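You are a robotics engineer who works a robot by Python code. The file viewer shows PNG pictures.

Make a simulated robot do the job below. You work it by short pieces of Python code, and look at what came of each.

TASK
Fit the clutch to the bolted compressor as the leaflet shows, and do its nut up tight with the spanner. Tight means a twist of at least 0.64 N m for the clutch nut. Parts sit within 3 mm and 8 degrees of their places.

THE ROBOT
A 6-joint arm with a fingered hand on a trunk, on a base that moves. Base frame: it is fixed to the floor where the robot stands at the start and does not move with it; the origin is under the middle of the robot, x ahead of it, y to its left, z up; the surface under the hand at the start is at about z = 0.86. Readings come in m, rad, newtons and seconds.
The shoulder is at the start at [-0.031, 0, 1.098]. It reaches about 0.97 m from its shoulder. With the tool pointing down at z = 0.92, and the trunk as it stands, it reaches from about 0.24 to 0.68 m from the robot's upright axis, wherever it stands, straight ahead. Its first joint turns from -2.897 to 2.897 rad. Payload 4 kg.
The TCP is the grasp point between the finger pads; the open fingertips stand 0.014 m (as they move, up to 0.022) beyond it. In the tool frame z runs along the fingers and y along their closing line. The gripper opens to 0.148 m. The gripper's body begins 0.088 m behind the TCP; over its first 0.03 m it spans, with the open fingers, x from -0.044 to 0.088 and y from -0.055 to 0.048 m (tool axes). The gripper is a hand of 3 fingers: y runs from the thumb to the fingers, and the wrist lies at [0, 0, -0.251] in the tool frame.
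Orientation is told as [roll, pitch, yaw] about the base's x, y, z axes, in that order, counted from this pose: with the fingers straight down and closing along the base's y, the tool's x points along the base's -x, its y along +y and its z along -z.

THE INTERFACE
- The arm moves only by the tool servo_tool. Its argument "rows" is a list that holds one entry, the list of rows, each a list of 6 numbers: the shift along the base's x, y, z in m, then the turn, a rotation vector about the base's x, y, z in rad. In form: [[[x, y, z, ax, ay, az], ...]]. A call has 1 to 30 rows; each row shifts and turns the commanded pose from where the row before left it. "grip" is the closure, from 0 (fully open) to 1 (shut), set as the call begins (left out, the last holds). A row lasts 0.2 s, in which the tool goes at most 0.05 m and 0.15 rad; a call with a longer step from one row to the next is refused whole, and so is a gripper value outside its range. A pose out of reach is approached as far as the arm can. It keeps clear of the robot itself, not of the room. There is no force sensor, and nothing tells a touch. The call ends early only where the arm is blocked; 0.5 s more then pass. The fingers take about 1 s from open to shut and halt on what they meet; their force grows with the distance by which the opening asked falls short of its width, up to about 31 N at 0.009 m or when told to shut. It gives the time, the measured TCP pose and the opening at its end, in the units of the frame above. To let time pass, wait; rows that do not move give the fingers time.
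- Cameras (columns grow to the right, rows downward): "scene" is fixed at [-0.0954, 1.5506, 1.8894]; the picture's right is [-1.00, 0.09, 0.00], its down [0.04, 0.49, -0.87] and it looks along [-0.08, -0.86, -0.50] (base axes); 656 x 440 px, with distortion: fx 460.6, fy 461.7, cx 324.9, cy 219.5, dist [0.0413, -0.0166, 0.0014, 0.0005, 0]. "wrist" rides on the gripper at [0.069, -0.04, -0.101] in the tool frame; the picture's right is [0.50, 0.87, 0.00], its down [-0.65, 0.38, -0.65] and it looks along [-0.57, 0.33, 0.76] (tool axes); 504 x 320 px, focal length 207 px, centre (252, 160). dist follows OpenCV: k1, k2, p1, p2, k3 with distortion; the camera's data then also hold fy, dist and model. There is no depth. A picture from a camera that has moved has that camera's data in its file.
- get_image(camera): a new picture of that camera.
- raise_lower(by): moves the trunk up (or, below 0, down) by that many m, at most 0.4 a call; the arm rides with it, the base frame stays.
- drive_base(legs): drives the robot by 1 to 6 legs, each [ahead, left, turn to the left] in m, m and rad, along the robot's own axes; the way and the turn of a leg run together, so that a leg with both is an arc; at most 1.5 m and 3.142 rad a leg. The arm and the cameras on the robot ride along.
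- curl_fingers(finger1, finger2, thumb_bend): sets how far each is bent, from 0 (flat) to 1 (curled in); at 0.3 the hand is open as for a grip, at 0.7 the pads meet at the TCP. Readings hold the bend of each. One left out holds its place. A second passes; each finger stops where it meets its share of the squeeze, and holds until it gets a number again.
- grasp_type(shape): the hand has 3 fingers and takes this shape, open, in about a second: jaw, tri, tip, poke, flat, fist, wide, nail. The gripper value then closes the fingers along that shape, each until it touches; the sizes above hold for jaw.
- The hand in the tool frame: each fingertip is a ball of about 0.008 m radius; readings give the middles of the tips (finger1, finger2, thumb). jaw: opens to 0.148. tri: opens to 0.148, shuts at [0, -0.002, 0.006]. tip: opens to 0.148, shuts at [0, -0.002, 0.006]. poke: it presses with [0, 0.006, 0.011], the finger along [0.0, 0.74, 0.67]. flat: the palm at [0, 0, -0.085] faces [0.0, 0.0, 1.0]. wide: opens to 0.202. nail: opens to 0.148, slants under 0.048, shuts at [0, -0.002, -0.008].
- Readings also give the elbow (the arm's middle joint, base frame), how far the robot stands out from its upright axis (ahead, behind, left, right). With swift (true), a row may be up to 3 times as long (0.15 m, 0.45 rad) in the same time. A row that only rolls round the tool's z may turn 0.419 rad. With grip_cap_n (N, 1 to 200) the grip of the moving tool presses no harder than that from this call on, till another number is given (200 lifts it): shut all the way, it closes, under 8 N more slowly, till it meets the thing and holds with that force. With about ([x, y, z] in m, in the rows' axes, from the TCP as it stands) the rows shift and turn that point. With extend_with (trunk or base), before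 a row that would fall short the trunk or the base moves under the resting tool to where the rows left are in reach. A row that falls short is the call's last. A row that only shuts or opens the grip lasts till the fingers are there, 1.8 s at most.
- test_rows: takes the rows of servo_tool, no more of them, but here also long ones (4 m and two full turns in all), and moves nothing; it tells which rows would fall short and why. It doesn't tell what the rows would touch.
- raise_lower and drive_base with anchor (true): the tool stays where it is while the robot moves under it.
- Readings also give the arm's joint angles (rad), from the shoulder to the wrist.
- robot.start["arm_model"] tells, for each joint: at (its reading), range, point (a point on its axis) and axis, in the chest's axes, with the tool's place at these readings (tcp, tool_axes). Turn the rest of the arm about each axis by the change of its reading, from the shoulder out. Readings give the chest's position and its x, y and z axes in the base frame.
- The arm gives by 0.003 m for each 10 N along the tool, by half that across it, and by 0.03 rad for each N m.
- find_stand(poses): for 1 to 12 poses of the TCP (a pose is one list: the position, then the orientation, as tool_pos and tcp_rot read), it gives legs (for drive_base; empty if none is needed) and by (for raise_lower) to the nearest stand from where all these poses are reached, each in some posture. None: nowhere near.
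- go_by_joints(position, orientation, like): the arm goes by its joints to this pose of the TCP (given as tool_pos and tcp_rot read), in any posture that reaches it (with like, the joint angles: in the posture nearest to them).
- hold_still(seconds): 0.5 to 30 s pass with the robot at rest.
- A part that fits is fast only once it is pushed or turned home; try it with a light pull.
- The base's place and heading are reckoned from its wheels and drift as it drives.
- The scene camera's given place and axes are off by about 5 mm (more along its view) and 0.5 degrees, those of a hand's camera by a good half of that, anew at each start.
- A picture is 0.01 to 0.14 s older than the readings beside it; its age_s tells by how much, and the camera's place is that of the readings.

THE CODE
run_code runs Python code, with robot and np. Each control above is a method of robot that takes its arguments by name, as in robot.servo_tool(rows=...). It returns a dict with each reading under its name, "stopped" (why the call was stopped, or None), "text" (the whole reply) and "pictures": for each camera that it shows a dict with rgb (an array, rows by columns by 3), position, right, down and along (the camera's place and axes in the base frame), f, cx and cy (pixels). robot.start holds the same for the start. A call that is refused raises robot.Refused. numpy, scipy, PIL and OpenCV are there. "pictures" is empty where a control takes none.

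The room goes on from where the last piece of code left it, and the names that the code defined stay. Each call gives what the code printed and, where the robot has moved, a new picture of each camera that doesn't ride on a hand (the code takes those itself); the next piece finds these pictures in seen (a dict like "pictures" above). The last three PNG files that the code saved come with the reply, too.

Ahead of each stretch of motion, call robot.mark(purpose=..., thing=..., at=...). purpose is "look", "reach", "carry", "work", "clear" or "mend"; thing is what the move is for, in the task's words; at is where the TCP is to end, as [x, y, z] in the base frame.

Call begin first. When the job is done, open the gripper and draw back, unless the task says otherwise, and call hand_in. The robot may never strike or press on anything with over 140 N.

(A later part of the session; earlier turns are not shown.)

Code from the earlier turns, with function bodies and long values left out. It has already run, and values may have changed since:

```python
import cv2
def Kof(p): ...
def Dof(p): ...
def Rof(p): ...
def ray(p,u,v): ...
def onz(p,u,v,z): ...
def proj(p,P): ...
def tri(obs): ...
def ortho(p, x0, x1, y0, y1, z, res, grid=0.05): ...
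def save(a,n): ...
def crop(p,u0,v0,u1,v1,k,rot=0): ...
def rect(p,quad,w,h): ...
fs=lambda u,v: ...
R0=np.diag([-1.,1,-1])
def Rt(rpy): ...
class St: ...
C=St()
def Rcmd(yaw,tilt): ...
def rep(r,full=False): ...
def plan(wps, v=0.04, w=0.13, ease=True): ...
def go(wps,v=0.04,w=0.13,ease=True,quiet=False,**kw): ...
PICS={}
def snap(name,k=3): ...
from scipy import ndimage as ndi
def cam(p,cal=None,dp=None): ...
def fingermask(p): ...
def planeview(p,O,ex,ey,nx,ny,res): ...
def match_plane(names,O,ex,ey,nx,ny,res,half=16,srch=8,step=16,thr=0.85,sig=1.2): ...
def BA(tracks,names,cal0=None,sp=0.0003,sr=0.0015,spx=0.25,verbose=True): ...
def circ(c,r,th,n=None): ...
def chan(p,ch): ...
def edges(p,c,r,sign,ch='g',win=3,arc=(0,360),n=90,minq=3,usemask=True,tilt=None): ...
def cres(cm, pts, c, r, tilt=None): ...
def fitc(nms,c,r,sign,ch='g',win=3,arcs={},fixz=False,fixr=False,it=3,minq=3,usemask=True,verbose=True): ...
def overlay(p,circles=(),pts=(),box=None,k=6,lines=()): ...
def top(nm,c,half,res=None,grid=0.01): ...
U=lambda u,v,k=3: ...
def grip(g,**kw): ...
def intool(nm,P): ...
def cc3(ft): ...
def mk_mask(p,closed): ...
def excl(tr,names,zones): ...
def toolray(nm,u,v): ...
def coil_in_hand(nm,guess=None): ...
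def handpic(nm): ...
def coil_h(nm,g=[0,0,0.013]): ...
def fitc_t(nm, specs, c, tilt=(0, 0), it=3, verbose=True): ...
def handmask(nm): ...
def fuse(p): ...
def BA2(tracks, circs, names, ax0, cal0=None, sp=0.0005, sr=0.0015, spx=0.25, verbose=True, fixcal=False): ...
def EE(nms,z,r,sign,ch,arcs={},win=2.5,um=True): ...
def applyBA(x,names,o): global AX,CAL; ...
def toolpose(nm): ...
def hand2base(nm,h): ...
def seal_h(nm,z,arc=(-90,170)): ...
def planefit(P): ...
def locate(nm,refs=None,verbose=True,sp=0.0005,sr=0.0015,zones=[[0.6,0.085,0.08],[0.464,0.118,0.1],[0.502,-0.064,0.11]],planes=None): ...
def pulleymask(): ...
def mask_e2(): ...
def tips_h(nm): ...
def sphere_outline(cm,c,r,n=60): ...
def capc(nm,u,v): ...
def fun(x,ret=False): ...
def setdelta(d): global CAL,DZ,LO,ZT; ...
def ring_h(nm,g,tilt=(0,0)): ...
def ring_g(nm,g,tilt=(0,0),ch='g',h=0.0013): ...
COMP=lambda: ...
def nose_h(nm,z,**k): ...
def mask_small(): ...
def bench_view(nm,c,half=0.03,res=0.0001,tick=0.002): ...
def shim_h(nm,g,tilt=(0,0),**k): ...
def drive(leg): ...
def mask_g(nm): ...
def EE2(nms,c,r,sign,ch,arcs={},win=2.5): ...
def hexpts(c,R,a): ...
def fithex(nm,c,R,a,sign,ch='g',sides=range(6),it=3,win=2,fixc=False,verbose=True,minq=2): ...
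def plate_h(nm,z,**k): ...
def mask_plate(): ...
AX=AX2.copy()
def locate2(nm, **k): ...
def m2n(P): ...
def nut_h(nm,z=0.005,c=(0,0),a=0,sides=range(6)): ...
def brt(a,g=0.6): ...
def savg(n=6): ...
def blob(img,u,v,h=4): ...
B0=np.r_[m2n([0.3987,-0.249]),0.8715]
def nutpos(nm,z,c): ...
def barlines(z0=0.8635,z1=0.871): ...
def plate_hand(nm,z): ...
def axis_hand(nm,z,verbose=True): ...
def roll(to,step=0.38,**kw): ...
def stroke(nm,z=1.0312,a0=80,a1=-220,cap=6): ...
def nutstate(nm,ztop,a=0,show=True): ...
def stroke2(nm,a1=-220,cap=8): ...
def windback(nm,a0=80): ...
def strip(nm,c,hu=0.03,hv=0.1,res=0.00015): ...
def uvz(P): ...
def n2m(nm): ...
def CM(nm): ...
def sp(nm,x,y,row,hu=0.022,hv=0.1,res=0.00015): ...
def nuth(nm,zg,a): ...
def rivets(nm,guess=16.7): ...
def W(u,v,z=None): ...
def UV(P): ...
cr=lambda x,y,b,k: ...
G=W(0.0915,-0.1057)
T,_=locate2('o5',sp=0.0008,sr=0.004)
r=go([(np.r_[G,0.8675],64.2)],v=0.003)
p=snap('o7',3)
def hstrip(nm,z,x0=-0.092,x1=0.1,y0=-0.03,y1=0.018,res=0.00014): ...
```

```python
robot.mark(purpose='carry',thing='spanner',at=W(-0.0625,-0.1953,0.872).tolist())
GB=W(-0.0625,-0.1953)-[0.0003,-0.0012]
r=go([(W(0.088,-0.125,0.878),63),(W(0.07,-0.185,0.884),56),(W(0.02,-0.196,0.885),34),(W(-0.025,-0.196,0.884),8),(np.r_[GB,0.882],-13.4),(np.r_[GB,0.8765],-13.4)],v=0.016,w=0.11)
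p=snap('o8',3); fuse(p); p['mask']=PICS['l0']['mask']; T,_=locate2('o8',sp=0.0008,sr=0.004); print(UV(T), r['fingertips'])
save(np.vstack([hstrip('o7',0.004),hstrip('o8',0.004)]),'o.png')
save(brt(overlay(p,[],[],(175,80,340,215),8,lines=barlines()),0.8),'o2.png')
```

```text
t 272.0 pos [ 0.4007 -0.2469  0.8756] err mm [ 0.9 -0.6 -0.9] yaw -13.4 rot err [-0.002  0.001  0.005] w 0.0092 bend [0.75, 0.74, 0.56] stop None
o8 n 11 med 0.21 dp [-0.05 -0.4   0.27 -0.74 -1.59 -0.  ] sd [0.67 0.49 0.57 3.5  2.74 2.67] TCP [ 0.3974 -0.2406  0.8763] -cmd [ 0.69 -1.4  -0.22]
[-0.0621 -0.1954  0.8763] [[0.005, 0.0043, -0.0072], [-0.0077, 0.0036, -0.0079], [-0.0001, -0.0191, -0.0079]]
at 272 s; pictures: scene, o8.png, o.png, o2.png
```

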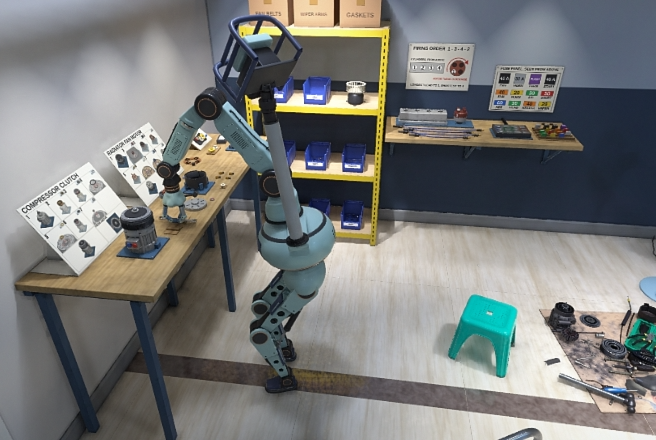

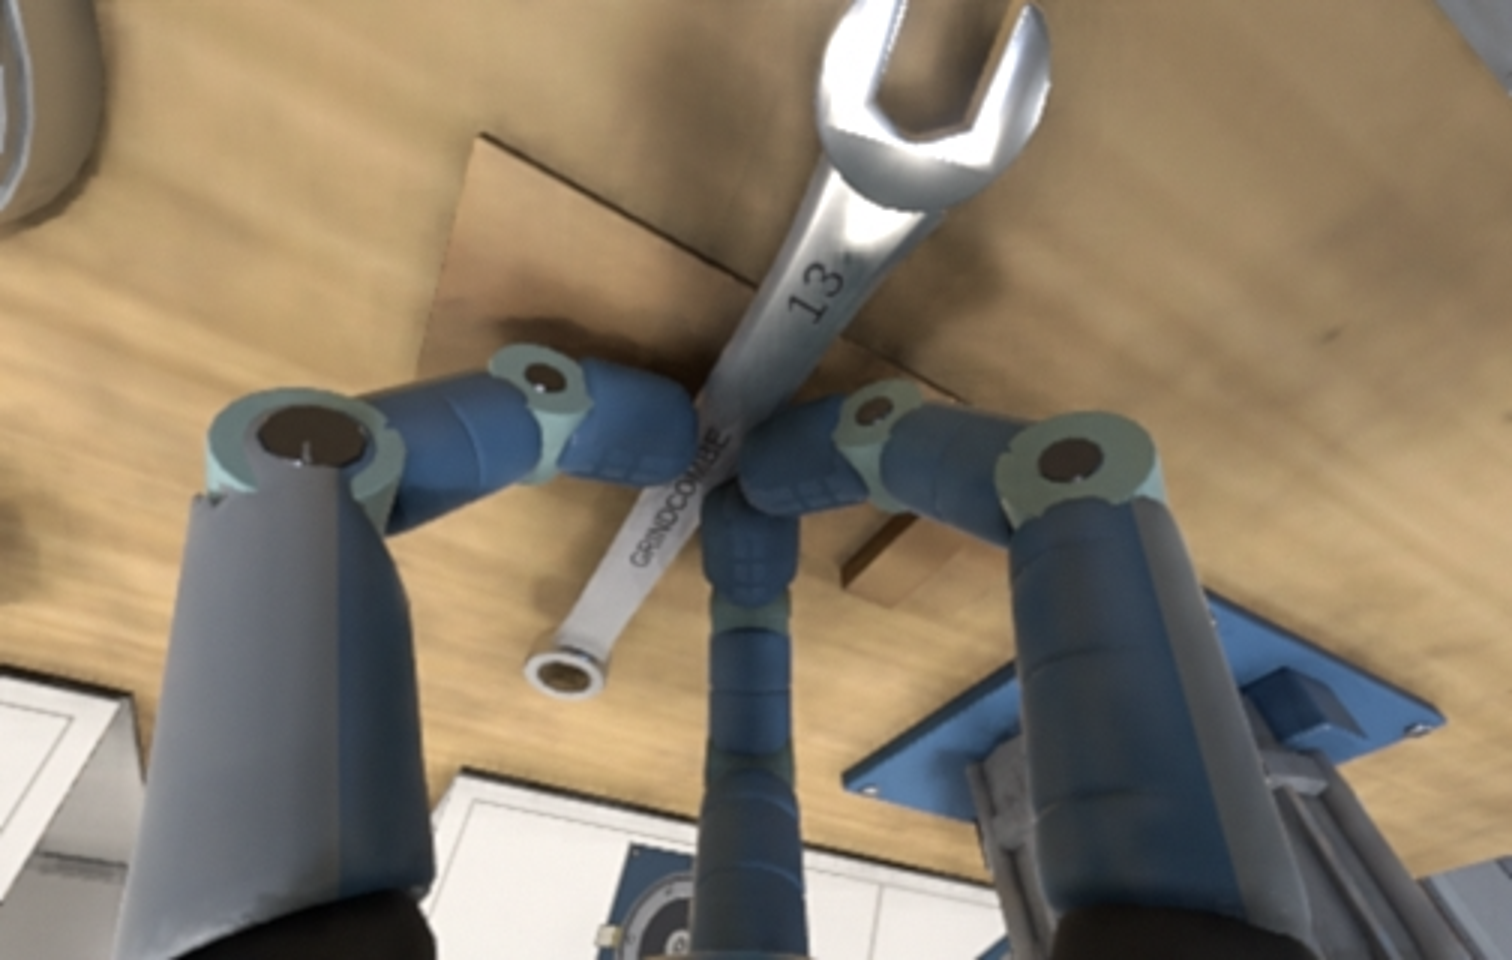

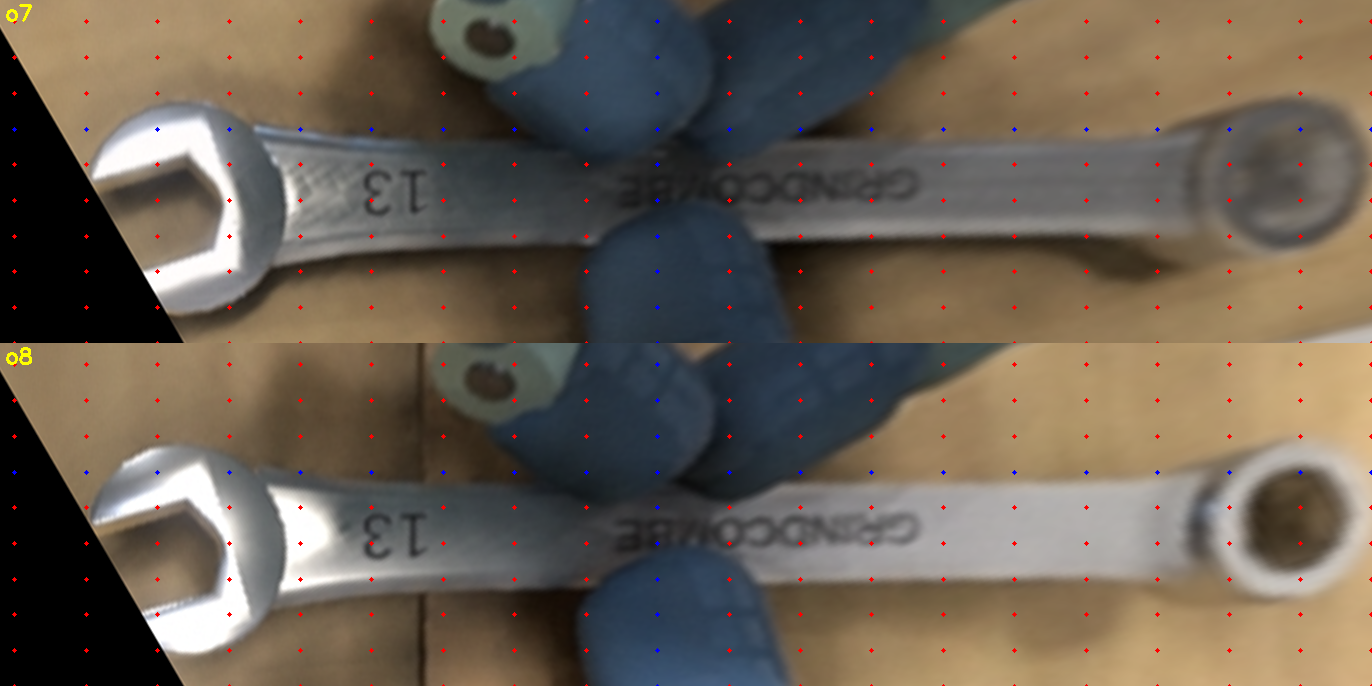

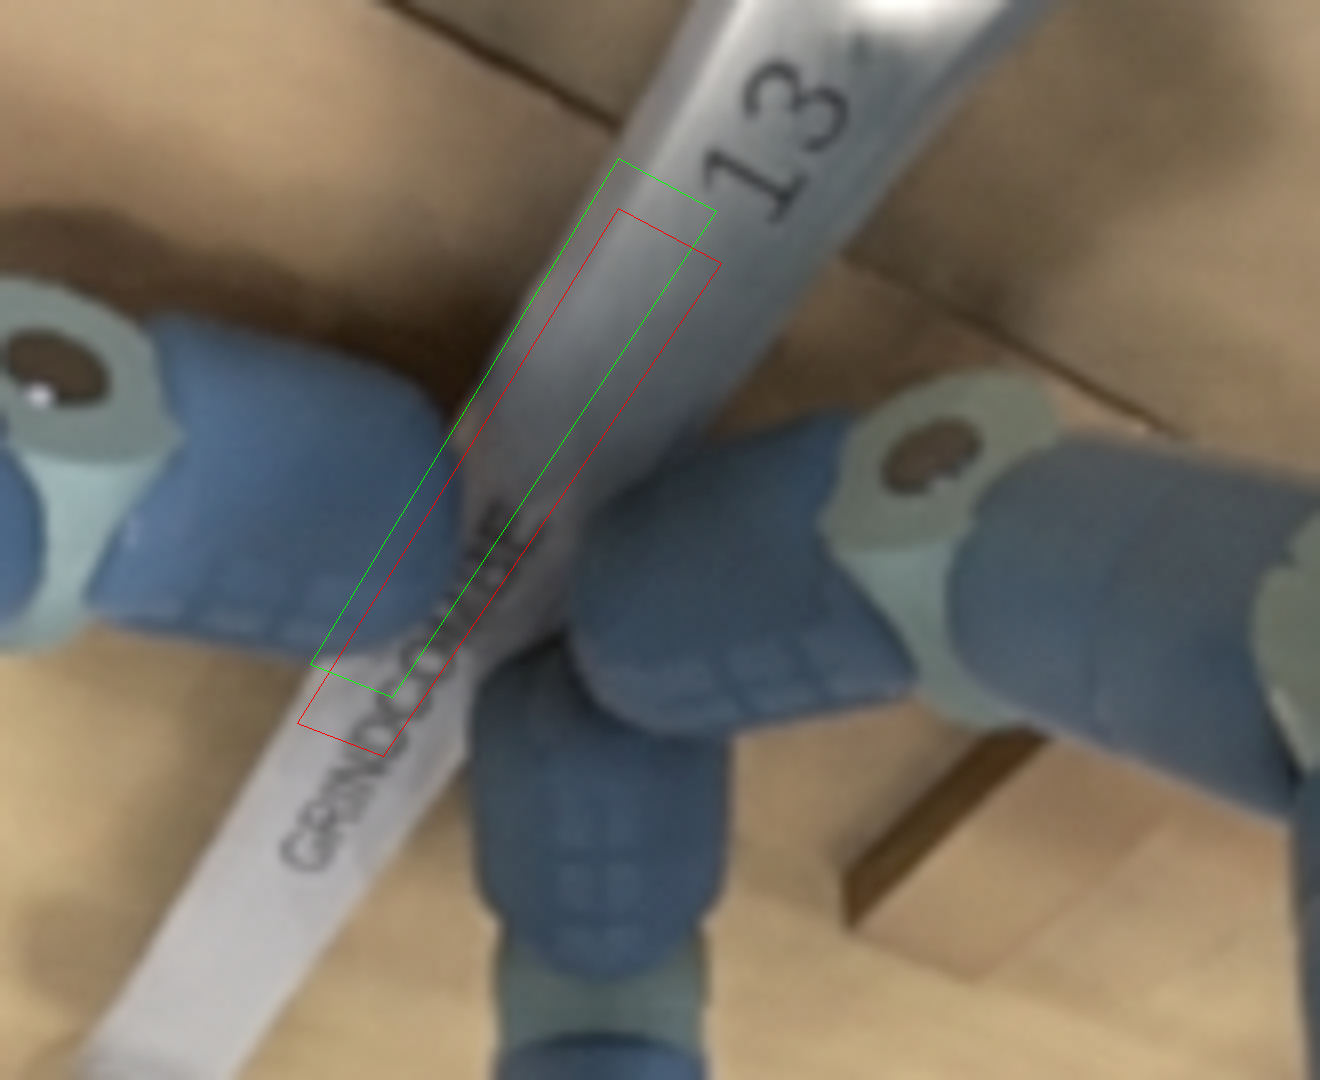

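```python
r=robot.servo_tool(rows=[[[0,0,0,0,0,0]]*3],grip_cap_n=22); rep(r); print(r['fingertips'])
p=snap('o9',0); fuse(p)
r=robot.hold_still(seconds=1.5); rep(r); print(r['fingertips'])
p=snap('o10',3); fuse(p)
save(np.vstack([hstrip(n,0.004) for n in('o8','o9','o10')]),'o.png')
```

```text
t 272.7 pos [ 0.4005 -0.2469  0.8757] err mm [ 0.7 -0.6 -0.8] yaw -13.4 rot err [-0.002  0.001  0.005] w 0.0092 bend [0.75, 0.74, 0.56] stop None
[[0.005, 0.0043, -0.0072], [-0.0077, 0.0036, -0.0079], [-0.0001, -0.0191, -0.0079]]
t 274.2 pos [ 0.4006 -0.2469  0.8757] err mm [ 0.8 -0.6 -0.8] yaw -13.4 rot err [-0.002  0.001  0.005] w 0.0092 bend [0.75, 0.74, 0.56] stop None
[[0.005, 0.0043, -0.0072], [-0.0077, 0.0036, -0.0079], [-0.0001, -0.0191, -0.0079]]
at 274 s; pictures: scene, o10.png, o.png
```

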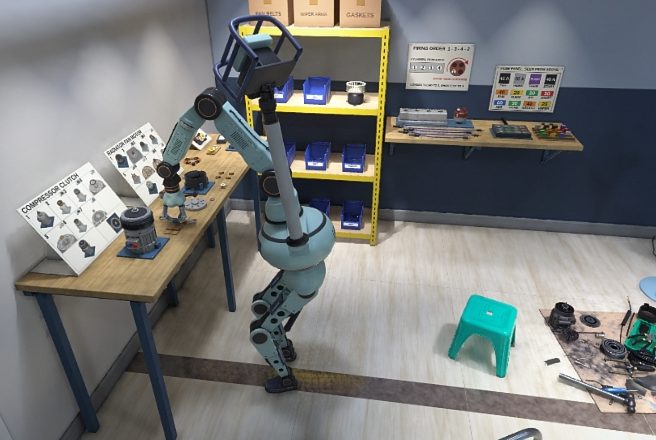

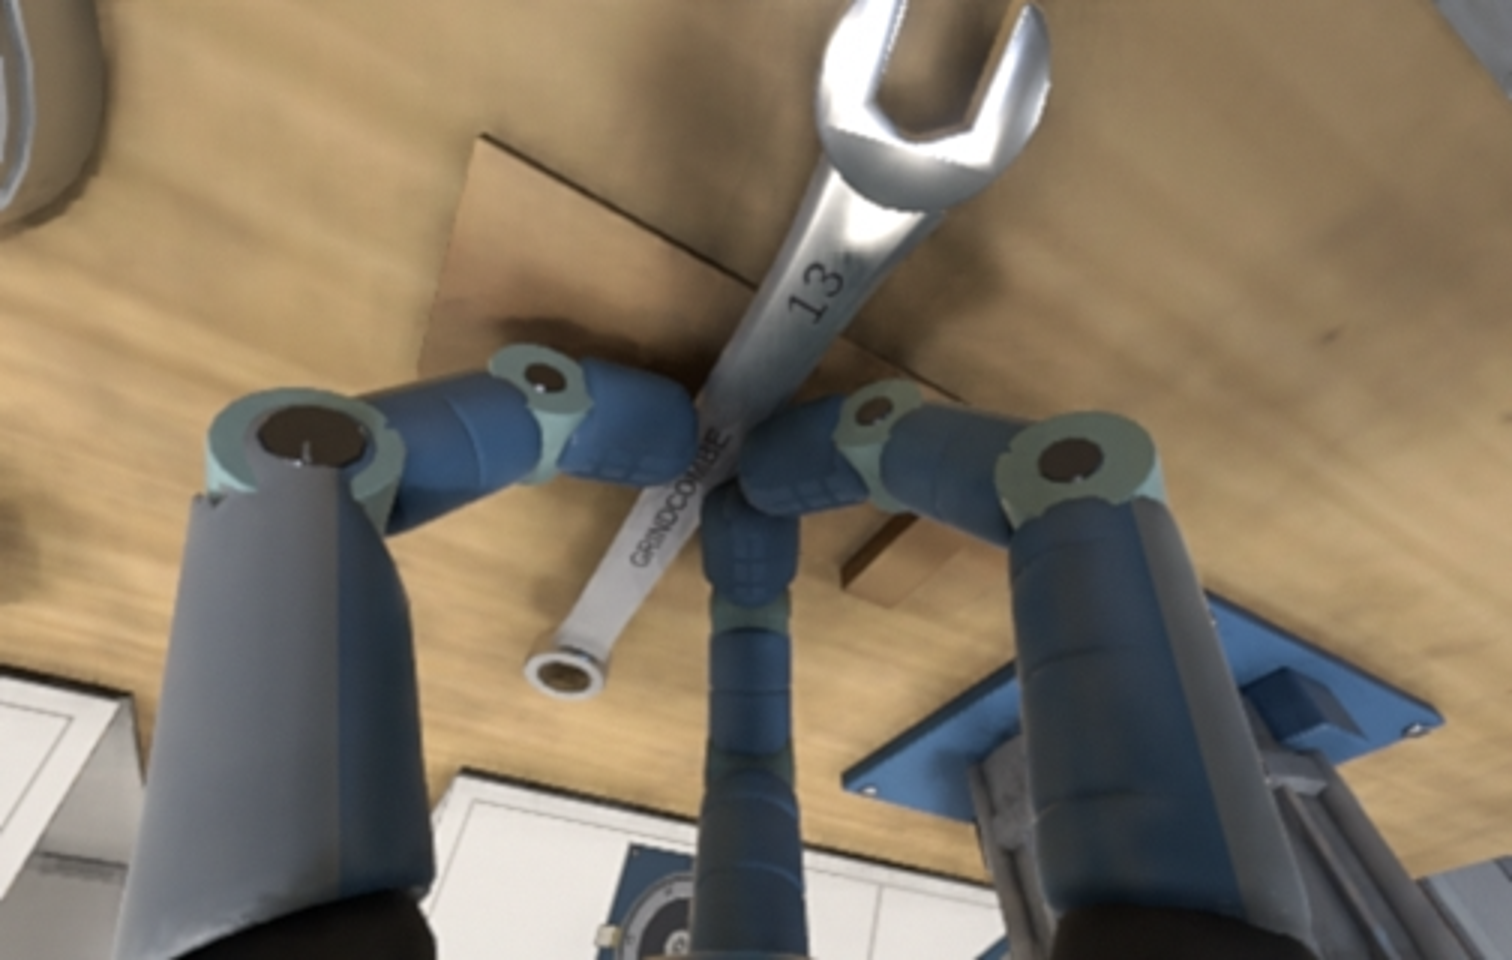

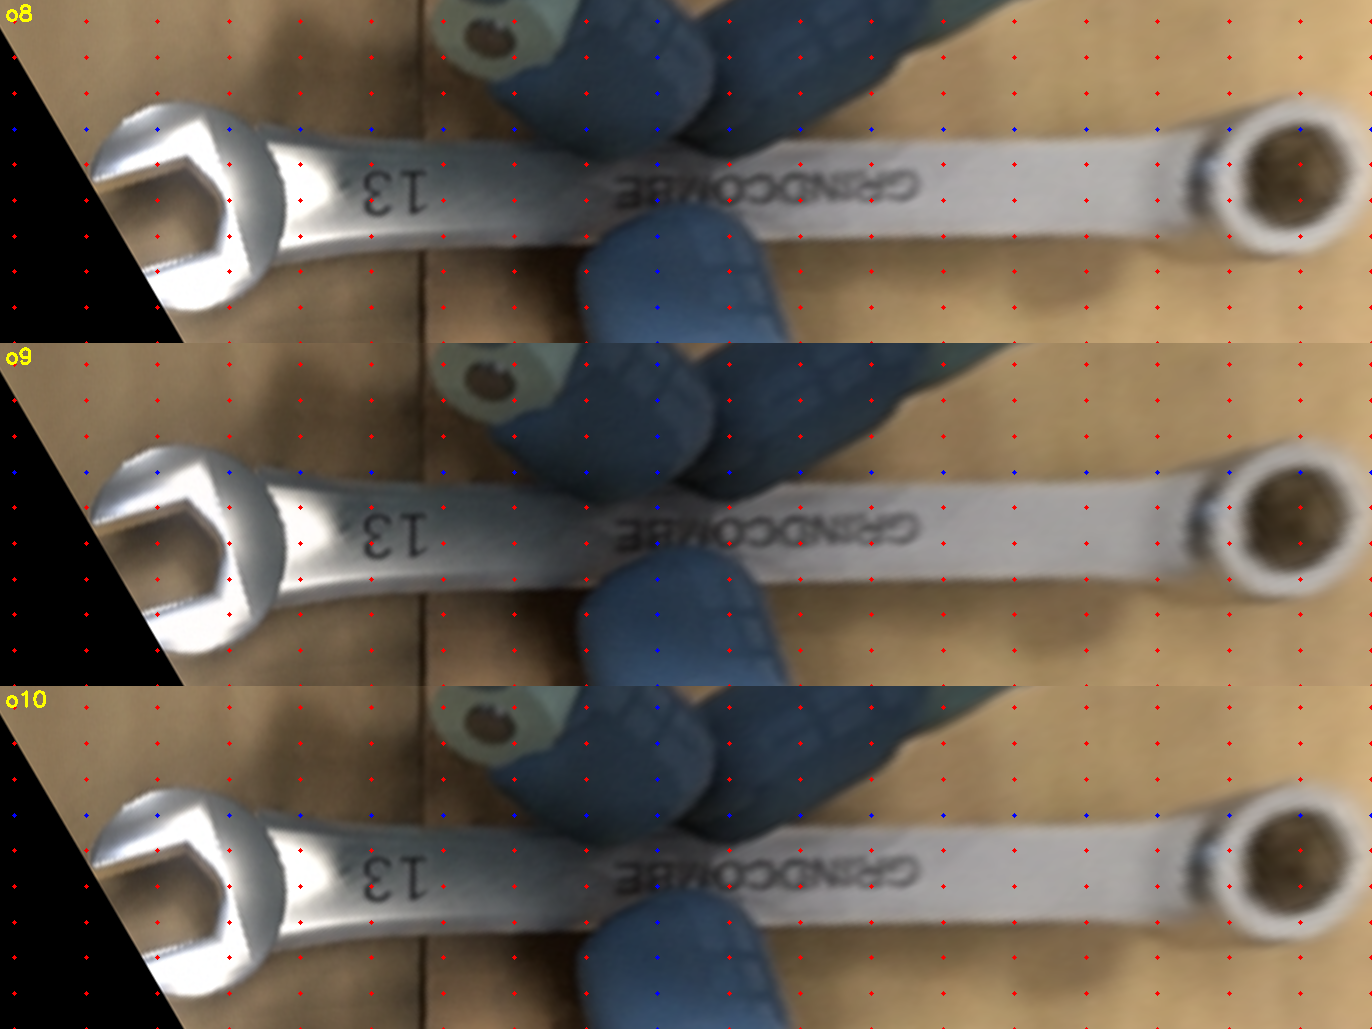

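```python
def shift(a,b,box,sig=0.8):
    u0,v0,u1,v1=box
    A=ndi.gaussian_filter(chan(PICS[a],'g'),sig).astype(np.float32); B=ndi.gaussian_filter(chan(PICS[b],'g'),sig).astype(np.float32)
    Wm=np.eye(2,3,dtype=np.float32); Wm[0,2]=u0;Wm[1,2]=v0
    try: cc,Wm=cv2.findTransformECC(A[v0:v1,u0:u1],B,Wm,cv2.MOTION_TRANSLATION,(3,100,1e-6),None,1)
    except Exception as e: return None
    return np.round([Wm[0,2]-u0,Wm[1,2]-v0,cc],2)
BX={'thumb knuckle':(82,132,126,158),'thumb joint':(171,118,192,134),'f1 knuckle':(342,143,372,165),'f1 joint':(283,129,301,144),'13':(260,84,284,110),'text':(208,160,232,192)}
for a,b in (('o7','o8'),('o8','o9'),('o8','o10')):
    print(a,b,{k:shift(a,b,v).tolist() for k,v in BX.items()})
```

```text
o7 o8 {'thumb knuckle': [-0.09, -0.21, 0.98], 'thumb joint': [0.19, -0.21, 0.95], 'f1 knuckle': [-0.6, 0.23, 0.98], 'f1 joint': [-0.24, 0.02, 0.99], '13': [0.59, -0.03, 0.66], 'text': [0.05, 0.43, 0.9]}
o8 o9 {'thumb knuckle': [0.0, -0.01, 1.0], 'thumb joint': [-0.0, -0.02, 1.0], 'f1 knuckle': [0.0, -0.0, 1.0], 'f1 joint': [0.03, -0.03, 1.0], '13': [0.01, -0.01, 1.0], 'text': [0.0, 0.01, 1.0]}
o8 o10 {'thumb knuckle': [-0.01, -0.01, 1.0], 'thumb joint': [-0.03, -0.01, 1.0], 'f1 knuckle': [-0.01, -0.01, 1.0], 'f1 joint': [0.05, -0.01, 1.0], '13': [0.02, -0.01, 1.0], 'text': [-0.0, 0.01, 1.0]}
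at 274 s; pictures: none, as the robot has not moved
```

```python
r=robot.servo_tool(rows=[[[0,0,0,0,0,0]]*5],grip=1.0,grip_cap_n=25); rep(r); print(r['fingertips']); print(r['text'])
p=snap('o11',0); fuse(p)
for a,b in (('o8','o11'),):
    print(a,b,{k:shift(a,b,v).tolist() for k,v in BX.items()})
save(np.vstack([hstrip(n,0.004) for n in('o8','o11')]),'o.png')
```

```text
t 275.3 pos [ 0.4006 -0.2469  0.8757] err mm [ 0.8 -0.6 -0.8] yaw -13.4 rot err [-0.002  0.001  0.005] w 0.0092 bend [0.75, 0.74, 0.56] stop None
[[0.005, 0.0043, -0.0072], [-0.0077, 0.0036, -0.0079], [-0.0001, -0.0191, -0.0079]]
t: 275.3
tool_pos: [0.4006, -0.2469, 0.8757]
tcp_rot: [-0.002, 0.001, -0.229]
width: 0.0092
shape: nail
bend: [0.75, 0.74, 0.56]
fingertips: [[0.005, 0.0043, -0.0072], [-0.0077, 0.0036, -0.0079], [-0.0001, -0.0191, -0.0079]]
joint angles: [0.185, 0.391, 0.0, 2.037, 0.051, 0.565, -1.576]
elbow: [0.1885, -0.1981, 1.3954]
joints allow a turn about the tool's z of: [4.538, -1.396]
trunk travel left (down, up): [-0.25, 0.067]
robot x, y, heading: [-0.0008, -0.1663, -0.007]
stands out: [0.467, 0.293, 0.351, 0.26]
chest position: [-0.0642, -0.1625, 1.1025]
chest axes: [[0.988, -0.009, -0.1542], [0.0091, 1.0, 0.0], [0.1542, -0.0014, 0.988]]
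o8 o11 {'thumb knuckle': [-0.0, -0.01, 1.0], 'thumb joint': [-0.02, -0.02, 1.0], 'f1 knuckle': [-0.02, -0.01, 1.0], 'f1 joint': [0.02, -0.03, 1.0], '13': [0.02, -0.0, 1.0], 'text': [-0.01, 0.01, 1.0]}
at 275 s; pictures: scene, o.png
```

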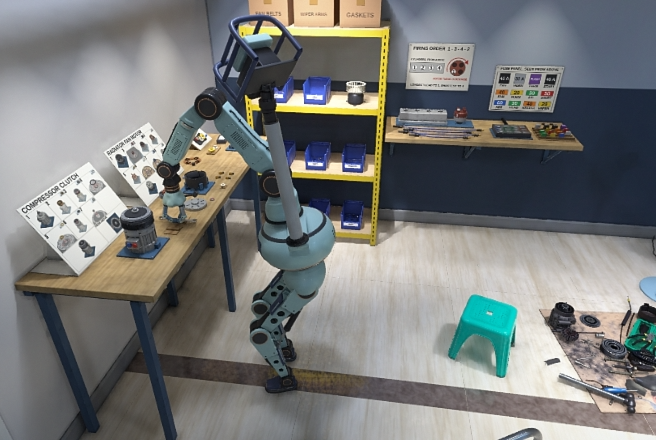

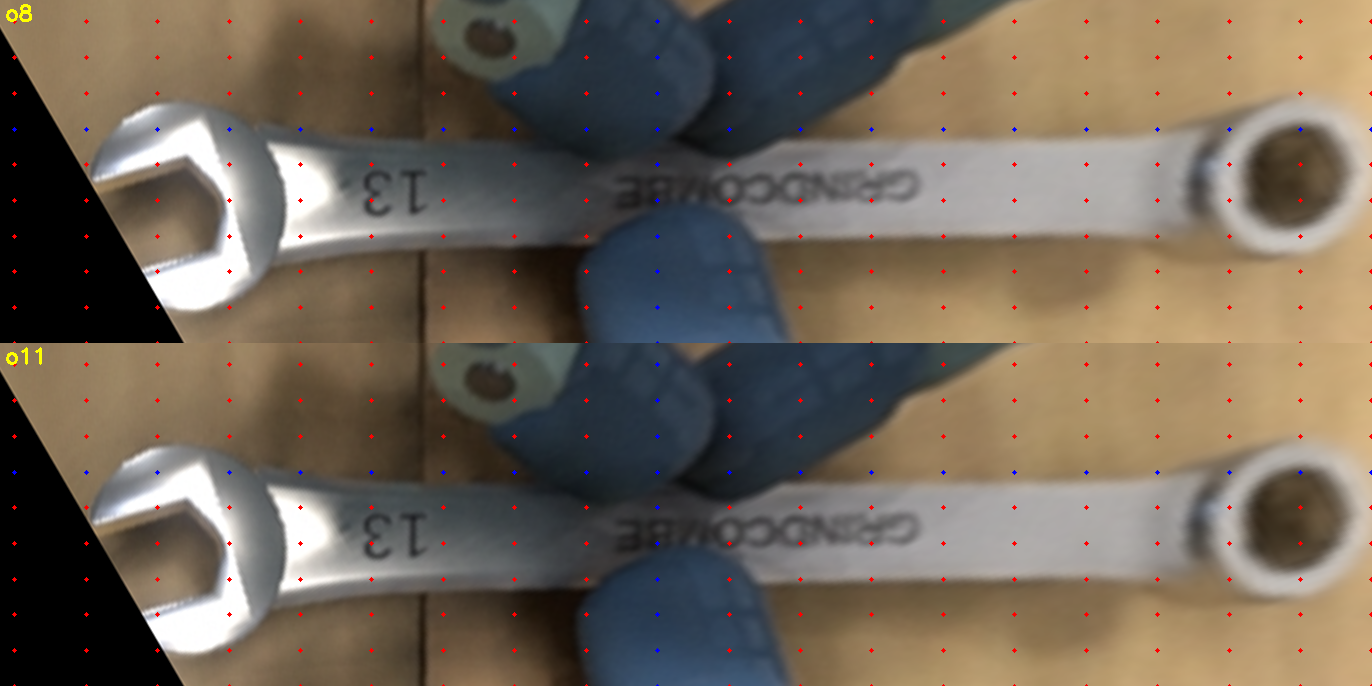

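```python
JH=np.array([-0.0674,-0.0115]); JA=195.2
def R2(a): a=np.radians(a); return np.array([[np.cos(a),-np.sin(a)],[np.sin(a),np.cos(a)]])
def dr(a): return R2(a)@[1,0]
def hp_(yaw,back=0.0,c=None): 
    c=AX if c is None else c
    return c-R2(yaw)@JH-back*dr(yaw+JA)
Y0=44.5-JA+180; print(Y0)
q=hp_(Y0,0.017)
robot.mark(purpose='carry',thing='spanner',at=np.r_[hp_(Y0),1.033].tolist())
r=go([([0.402,-0.245,0.92],-12),([0.412,-0.232,1.0],-6),([0.45,-0.18,1.062],5),(np.r_[q-[0.012,0.016],1.062],Y0-2),(np.r_[q,1.042],Y0)],v=0.028,w=0.1)
p=snap('p0',3); fuse(p); print(r['fingertips'])
print({k:shift('o11','p0',v).tolist() for k,v in BX.items()})
```

```text
29.30000000000001
t 279.2 pos [ 0.5694 -0.0168  1.0412] err mm [-1.3 -0.2 -0.8] yaw 29.3 rot err [ 0.003  0.005 -0.   ] w 0.0092 bend [0.75, 0.74, 0.56] stop None
[[0.005, 0.0043, -0.0072], [-0.0077, 0.0036, -0.0079], [-0.0001, -0.0191, -0.0079]]
{'thumb knuckle': [0.11, 0.14, 0.99], 'thumb joint': [-0.12, 0.28, 0.86], 'f1 knuckle': [0.29, -0.07, 0.98], 'f1 joint': [0.21, 0.69, 0.68], '13': [-3.23, -1.47, 0.87], 'text': [-13.65, -12.69, 0.67]}
at 279 s; pictures: scene, p0.png
```

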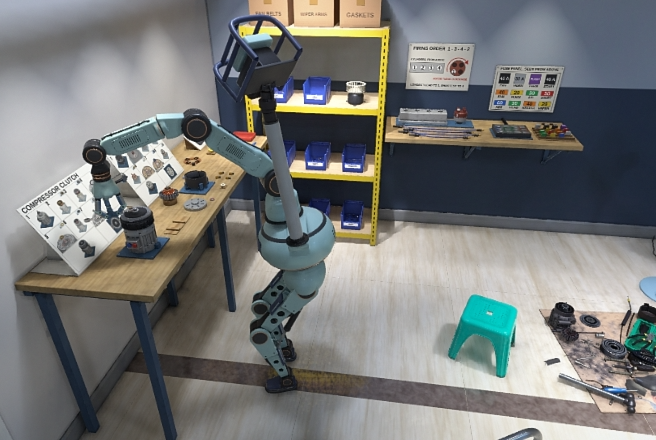

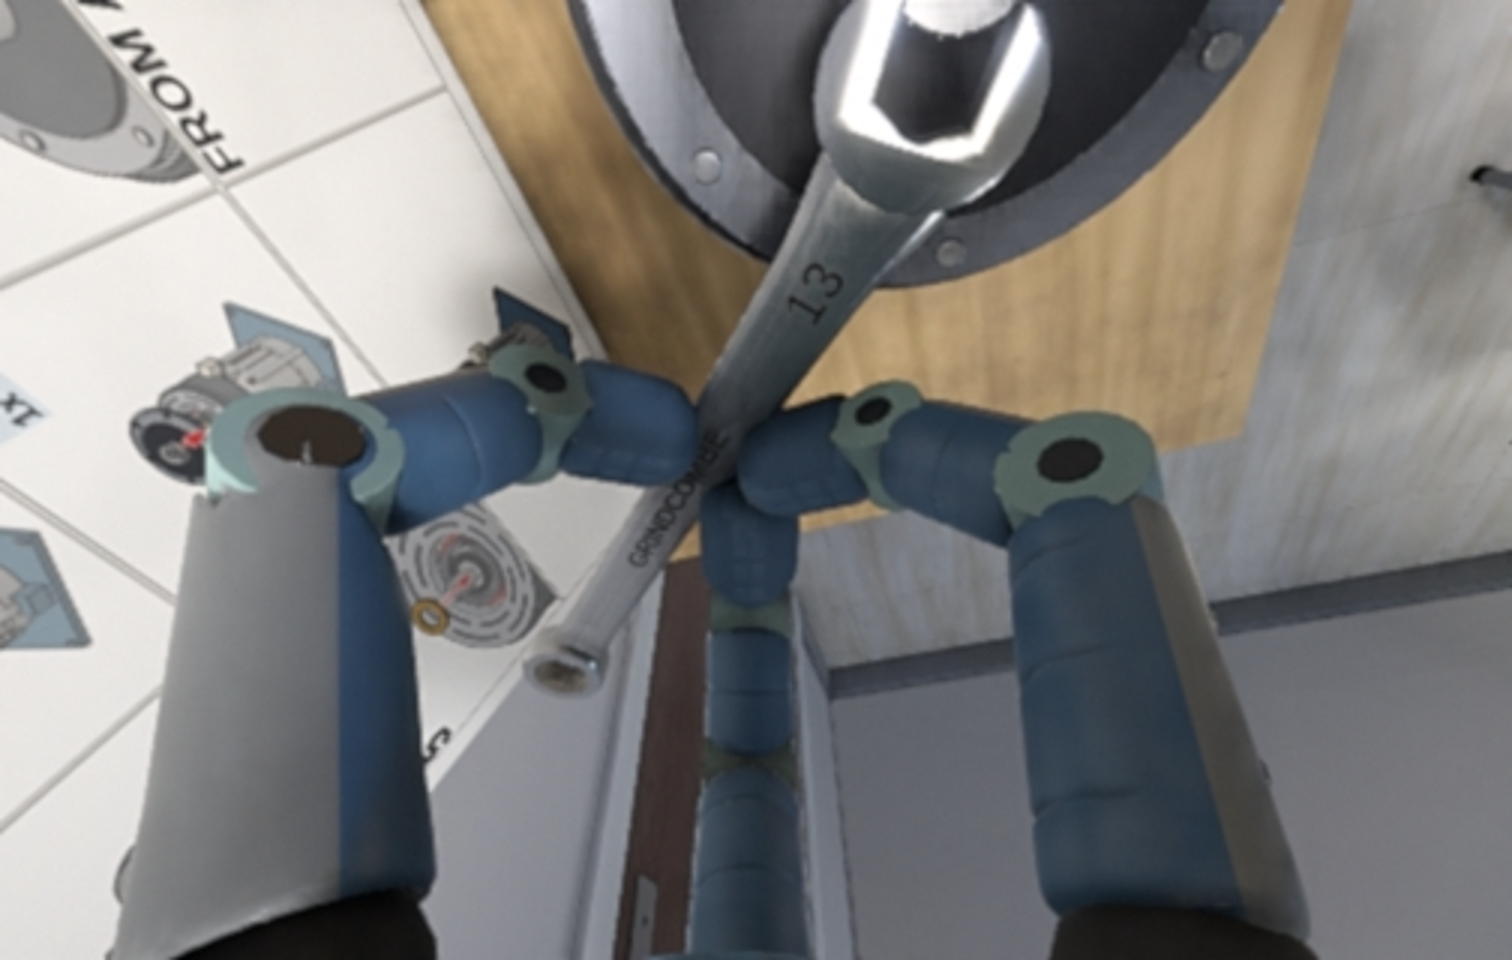

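```python
def mask_sp():
    m=mask_small().astype(np.uint8)
    cv2.fillPoly(m,[np.array([[277,0],[266,25],[269,52],[225,130],[170,215],[175,238],[205,235],[262,140],[322,76],[352,52],[357,15],[350,0]])],1); return m>0
def axis_sp(nm,verbose=True,c0=None):
    T,Rw=toolpose(nm); h=handpic(nm); PICS[h]['mask']=mask_sp(); zd=1.020-T[2]
    c0=(Rw@R0).T@(np.r_[AX,1.02]-T) if c0 is None else np.r_[c0,zd]
    c,r_,Ed=fitc([h],c0,0.0414,1,fixr=True,fixz=True,arcs={h:(-100,130)},usemask=True,verbose=False,win=4)
    cf,_,_=fitc([h],c,0.0414,1,fixr=True,arcs={h:(-100,130)},usemask=True,verbose=False)
    if verbose: print(nm,'axis in hand',np.round(c*1e3,2),'free z',np.round(cf*1e3,2),'by readings',np.round(c0*1e3,2),'n',len(Ed[h]))
    return c,cf
c,cf=axis_sp('p0')
d=c[:2]-JH; print('along',d@dr(JA)*1e3,'lateral',d@dr(JA+90)*1e3)
def jview(nm,z,half=0.022,res=0.00006,c=None,lines=()):
    h=handpic(nm); c=JH if c is None else c; xs=np.arange(-half,half,res); X,Y=np.meshgrid(xs,-xs)
    uv=proj(cam(PICS[h]),np.c_[c[0]+X.ravel(),c[1]+Y.ravel(),np.full(X.size,z)]).astype(np.float32).reshape(*X.shape,2); o=np.ascontiguousarray(cv2.remap(PICS[nm]['rgb'],uv[...,0],uv[...,1],cv2.INTER_CUBIC))
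    cols=[(255,0,0),(0,255,0),(0,200,255)]
    for i,L in enumerate(lines):
        Q=np.array([onz(cam(PICS[h]),*q,z) for q in proj(cam(PICS[h]),L)])
        cv2.polylines(o,[np.round(np.c_[(Q[:,0]-c[0]+half)/res,(half-(Q[:,1]-c[1]))/res]).astype(np.int32)],False,cols[i%3],1)
    cv2.putText(o,nm,(5,20),0,0.7,(255,255,0),2); return o
T,_=toolpose('p0'); th=np.linspace(0,2*np.pi,80)
save(np.hstack([jview('o5',0.0046,c=JH+[0,0.003],lines=[hexpts(np.r_[JH+[-0.0003,0.003],0.0046],0.0078,JA)]),jview('p0',0.004,lines=[hexpts(np.r_[JH,0.004],0.0078,JA),circ(np.r_[c[:2],1.0303-T[2]],0.0128,th)])]),'o.png')
```

```text
p0 axis in hand [-83.76 -15.17 -20.98] free z [-83.53 -14.86 -21.65] by readings [-82.76 -15.61 -20.98] n 36
along 16.746883318299467 lateral -0.7494280557629422
at 279 s; pictures: o.png
```

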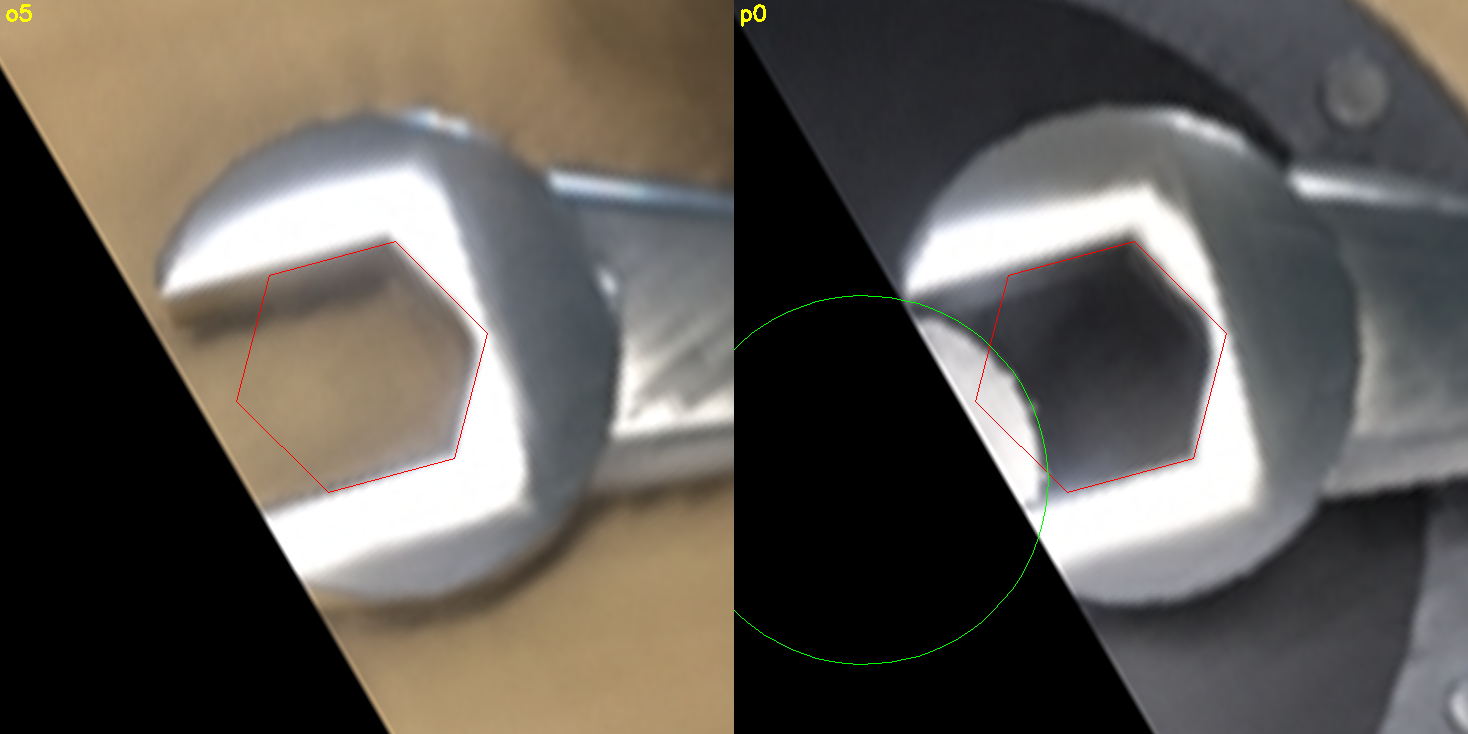

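```python
JH=np.array([-0.0678,-0.0113])
q0=C.p[:2]+R2(Y0)@(c[:2]-JH)      # commanded place with the nut home in the jaws
print(q0, hp_(Y0))
fw=dr(Y0+JA)
r=go([(np.r_[q0-0.0165*fw,1.0334],Y0),(np.r_[q0-0.008*fw,1.0334],Y0)],v=0.003)
p=snap('p1',3); fuse(p); print(r['fingertips'])
c,cf=axis_sp('p1'); d=c[:2]-JH; print('along',d@dr(JA)*1e3,'lateral',d@dr(JA+90)*1e3)
T,_=toolpose('p1')
save(np.hstack([jview(n,0.004,lines=[hexpts(np.r_[JH,0.004],0.0078,JA),hexpts(np.r_[c[:2],1.0378-T[2]],0.0075,44.5-Y0)]) for n in('p0','p1')]),'o.png')
```

```text
[ 0.5587 -0.0278] [ 0.559  -0.0285]
t 281.1 pos [ 0.5666 -0.0202  1.034 ] err mm [2.2 1.9 0.6] yaw 29.3 rot err [0.003 0.005 0.002] w 0.0097 bend [0.75, 0.74, 0.56] stop None
[[0.0043, 0.005, -0.0079], [-0.0074, 0.005, -0.0071], [-0.0001, -0.0191, -0.0079]]
p1 axis in hand [-77.76 -13.14 -13.86] free z [-78.04 -13.41 -13.25] by readings [-77.89 -14.32 -13.86] n 50
along 10.095297186716678 lateral -0.8321151755534292
at 281 s; pictures: scene, p1.png, o.png
```

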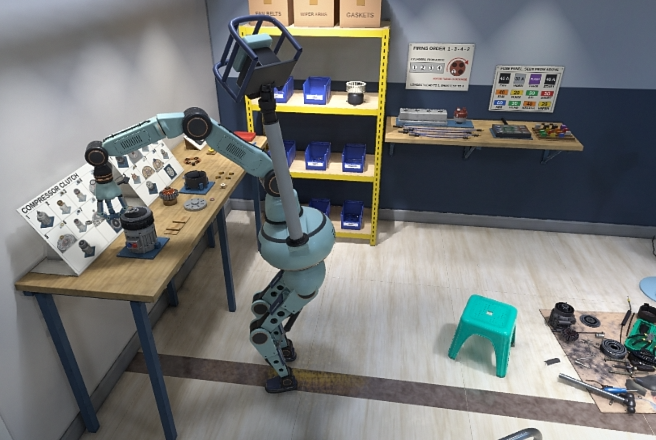

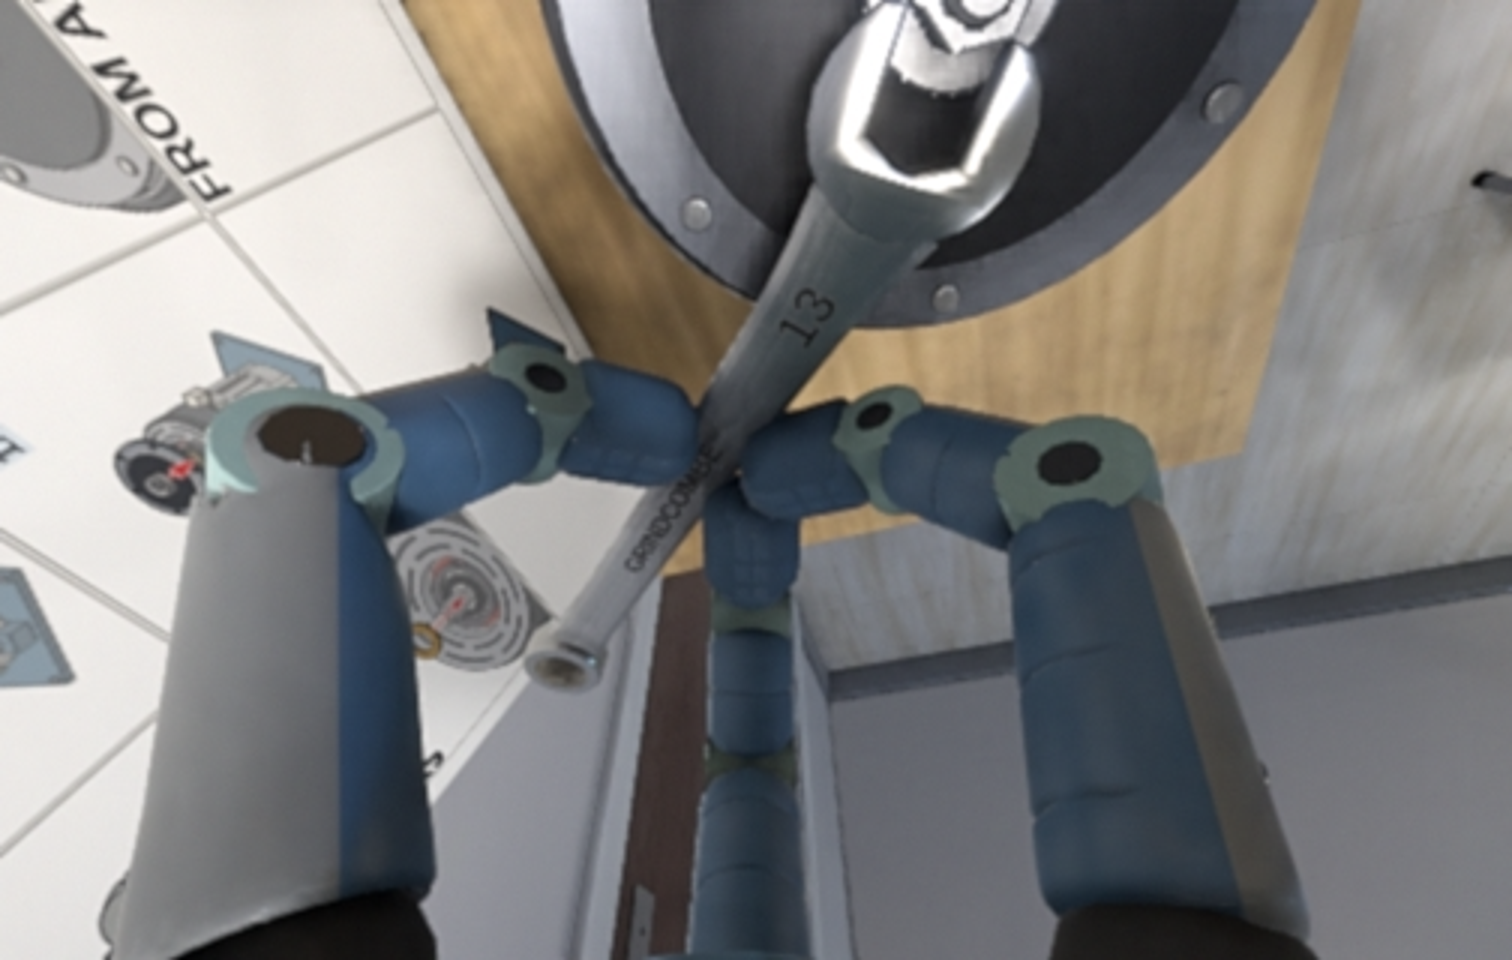

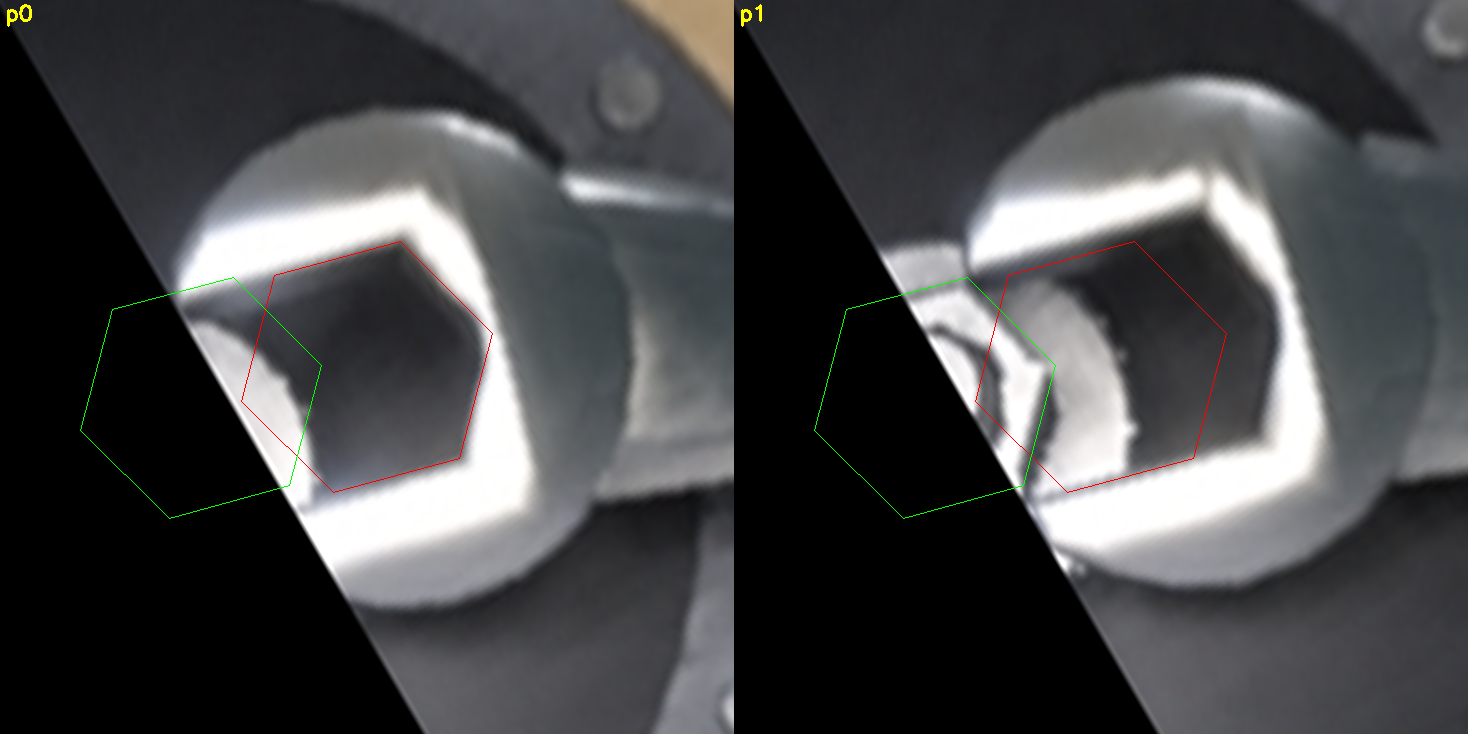

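```python
robot.mark(purpose='mend',thing='spanner',at=np.r_[q0,1.033].tolist())
r=go([(np.r_[q0-0.0130*fw,1.0334],Y0)],v=0.002,ease=False)
p=snap('p2',3); fuse(p); print(r['fingertips'])
c,cf=axis_sp('p2'); d=c[:2]-JH; print('along',d@dr(JA)*1e3,'lateral',d@dr(JA+90)*1e3)
T,_=toolpose('p2')
save(np.hstack([jview(n,0.004,lines=[hexpts(np.r_[JH,0.004],0.0078,JA),hexpts(np.r_[c[:2],1.0378-T[2]],0.0075,44.5-Y0)]) for n in('p1','p2')]),'o.png')
save(np.vstack([hstrip(n,0.004) for n in('p0','p1','p2')]),'o2.png')
```

```text
t 282.1 pos [ 0.5676 -0.0187  1.0345] err mm [-0.3 -0.1  1.1] yaw 29.3 rot err [ 0.003  0.005 -0.   ] w 0.0086 bend [0.76, 0.75, 0.57] stop None
[[0.0042, 0.003, -0.0088], [-0.0068, 0.0028, -0.0095], [-0.0008, -0.019, -0.0074]]
p2 axis in hand [-80.23 -14.3  -14.65] free z [-80.7  -14.77 -13.44] by readings [-80.2  -15.31 -14.65] n 46
along 12.782373408856362 lateral -0.362624571960657
at 282 s; pictures: scene, p2.png, o.png, o2.png
```

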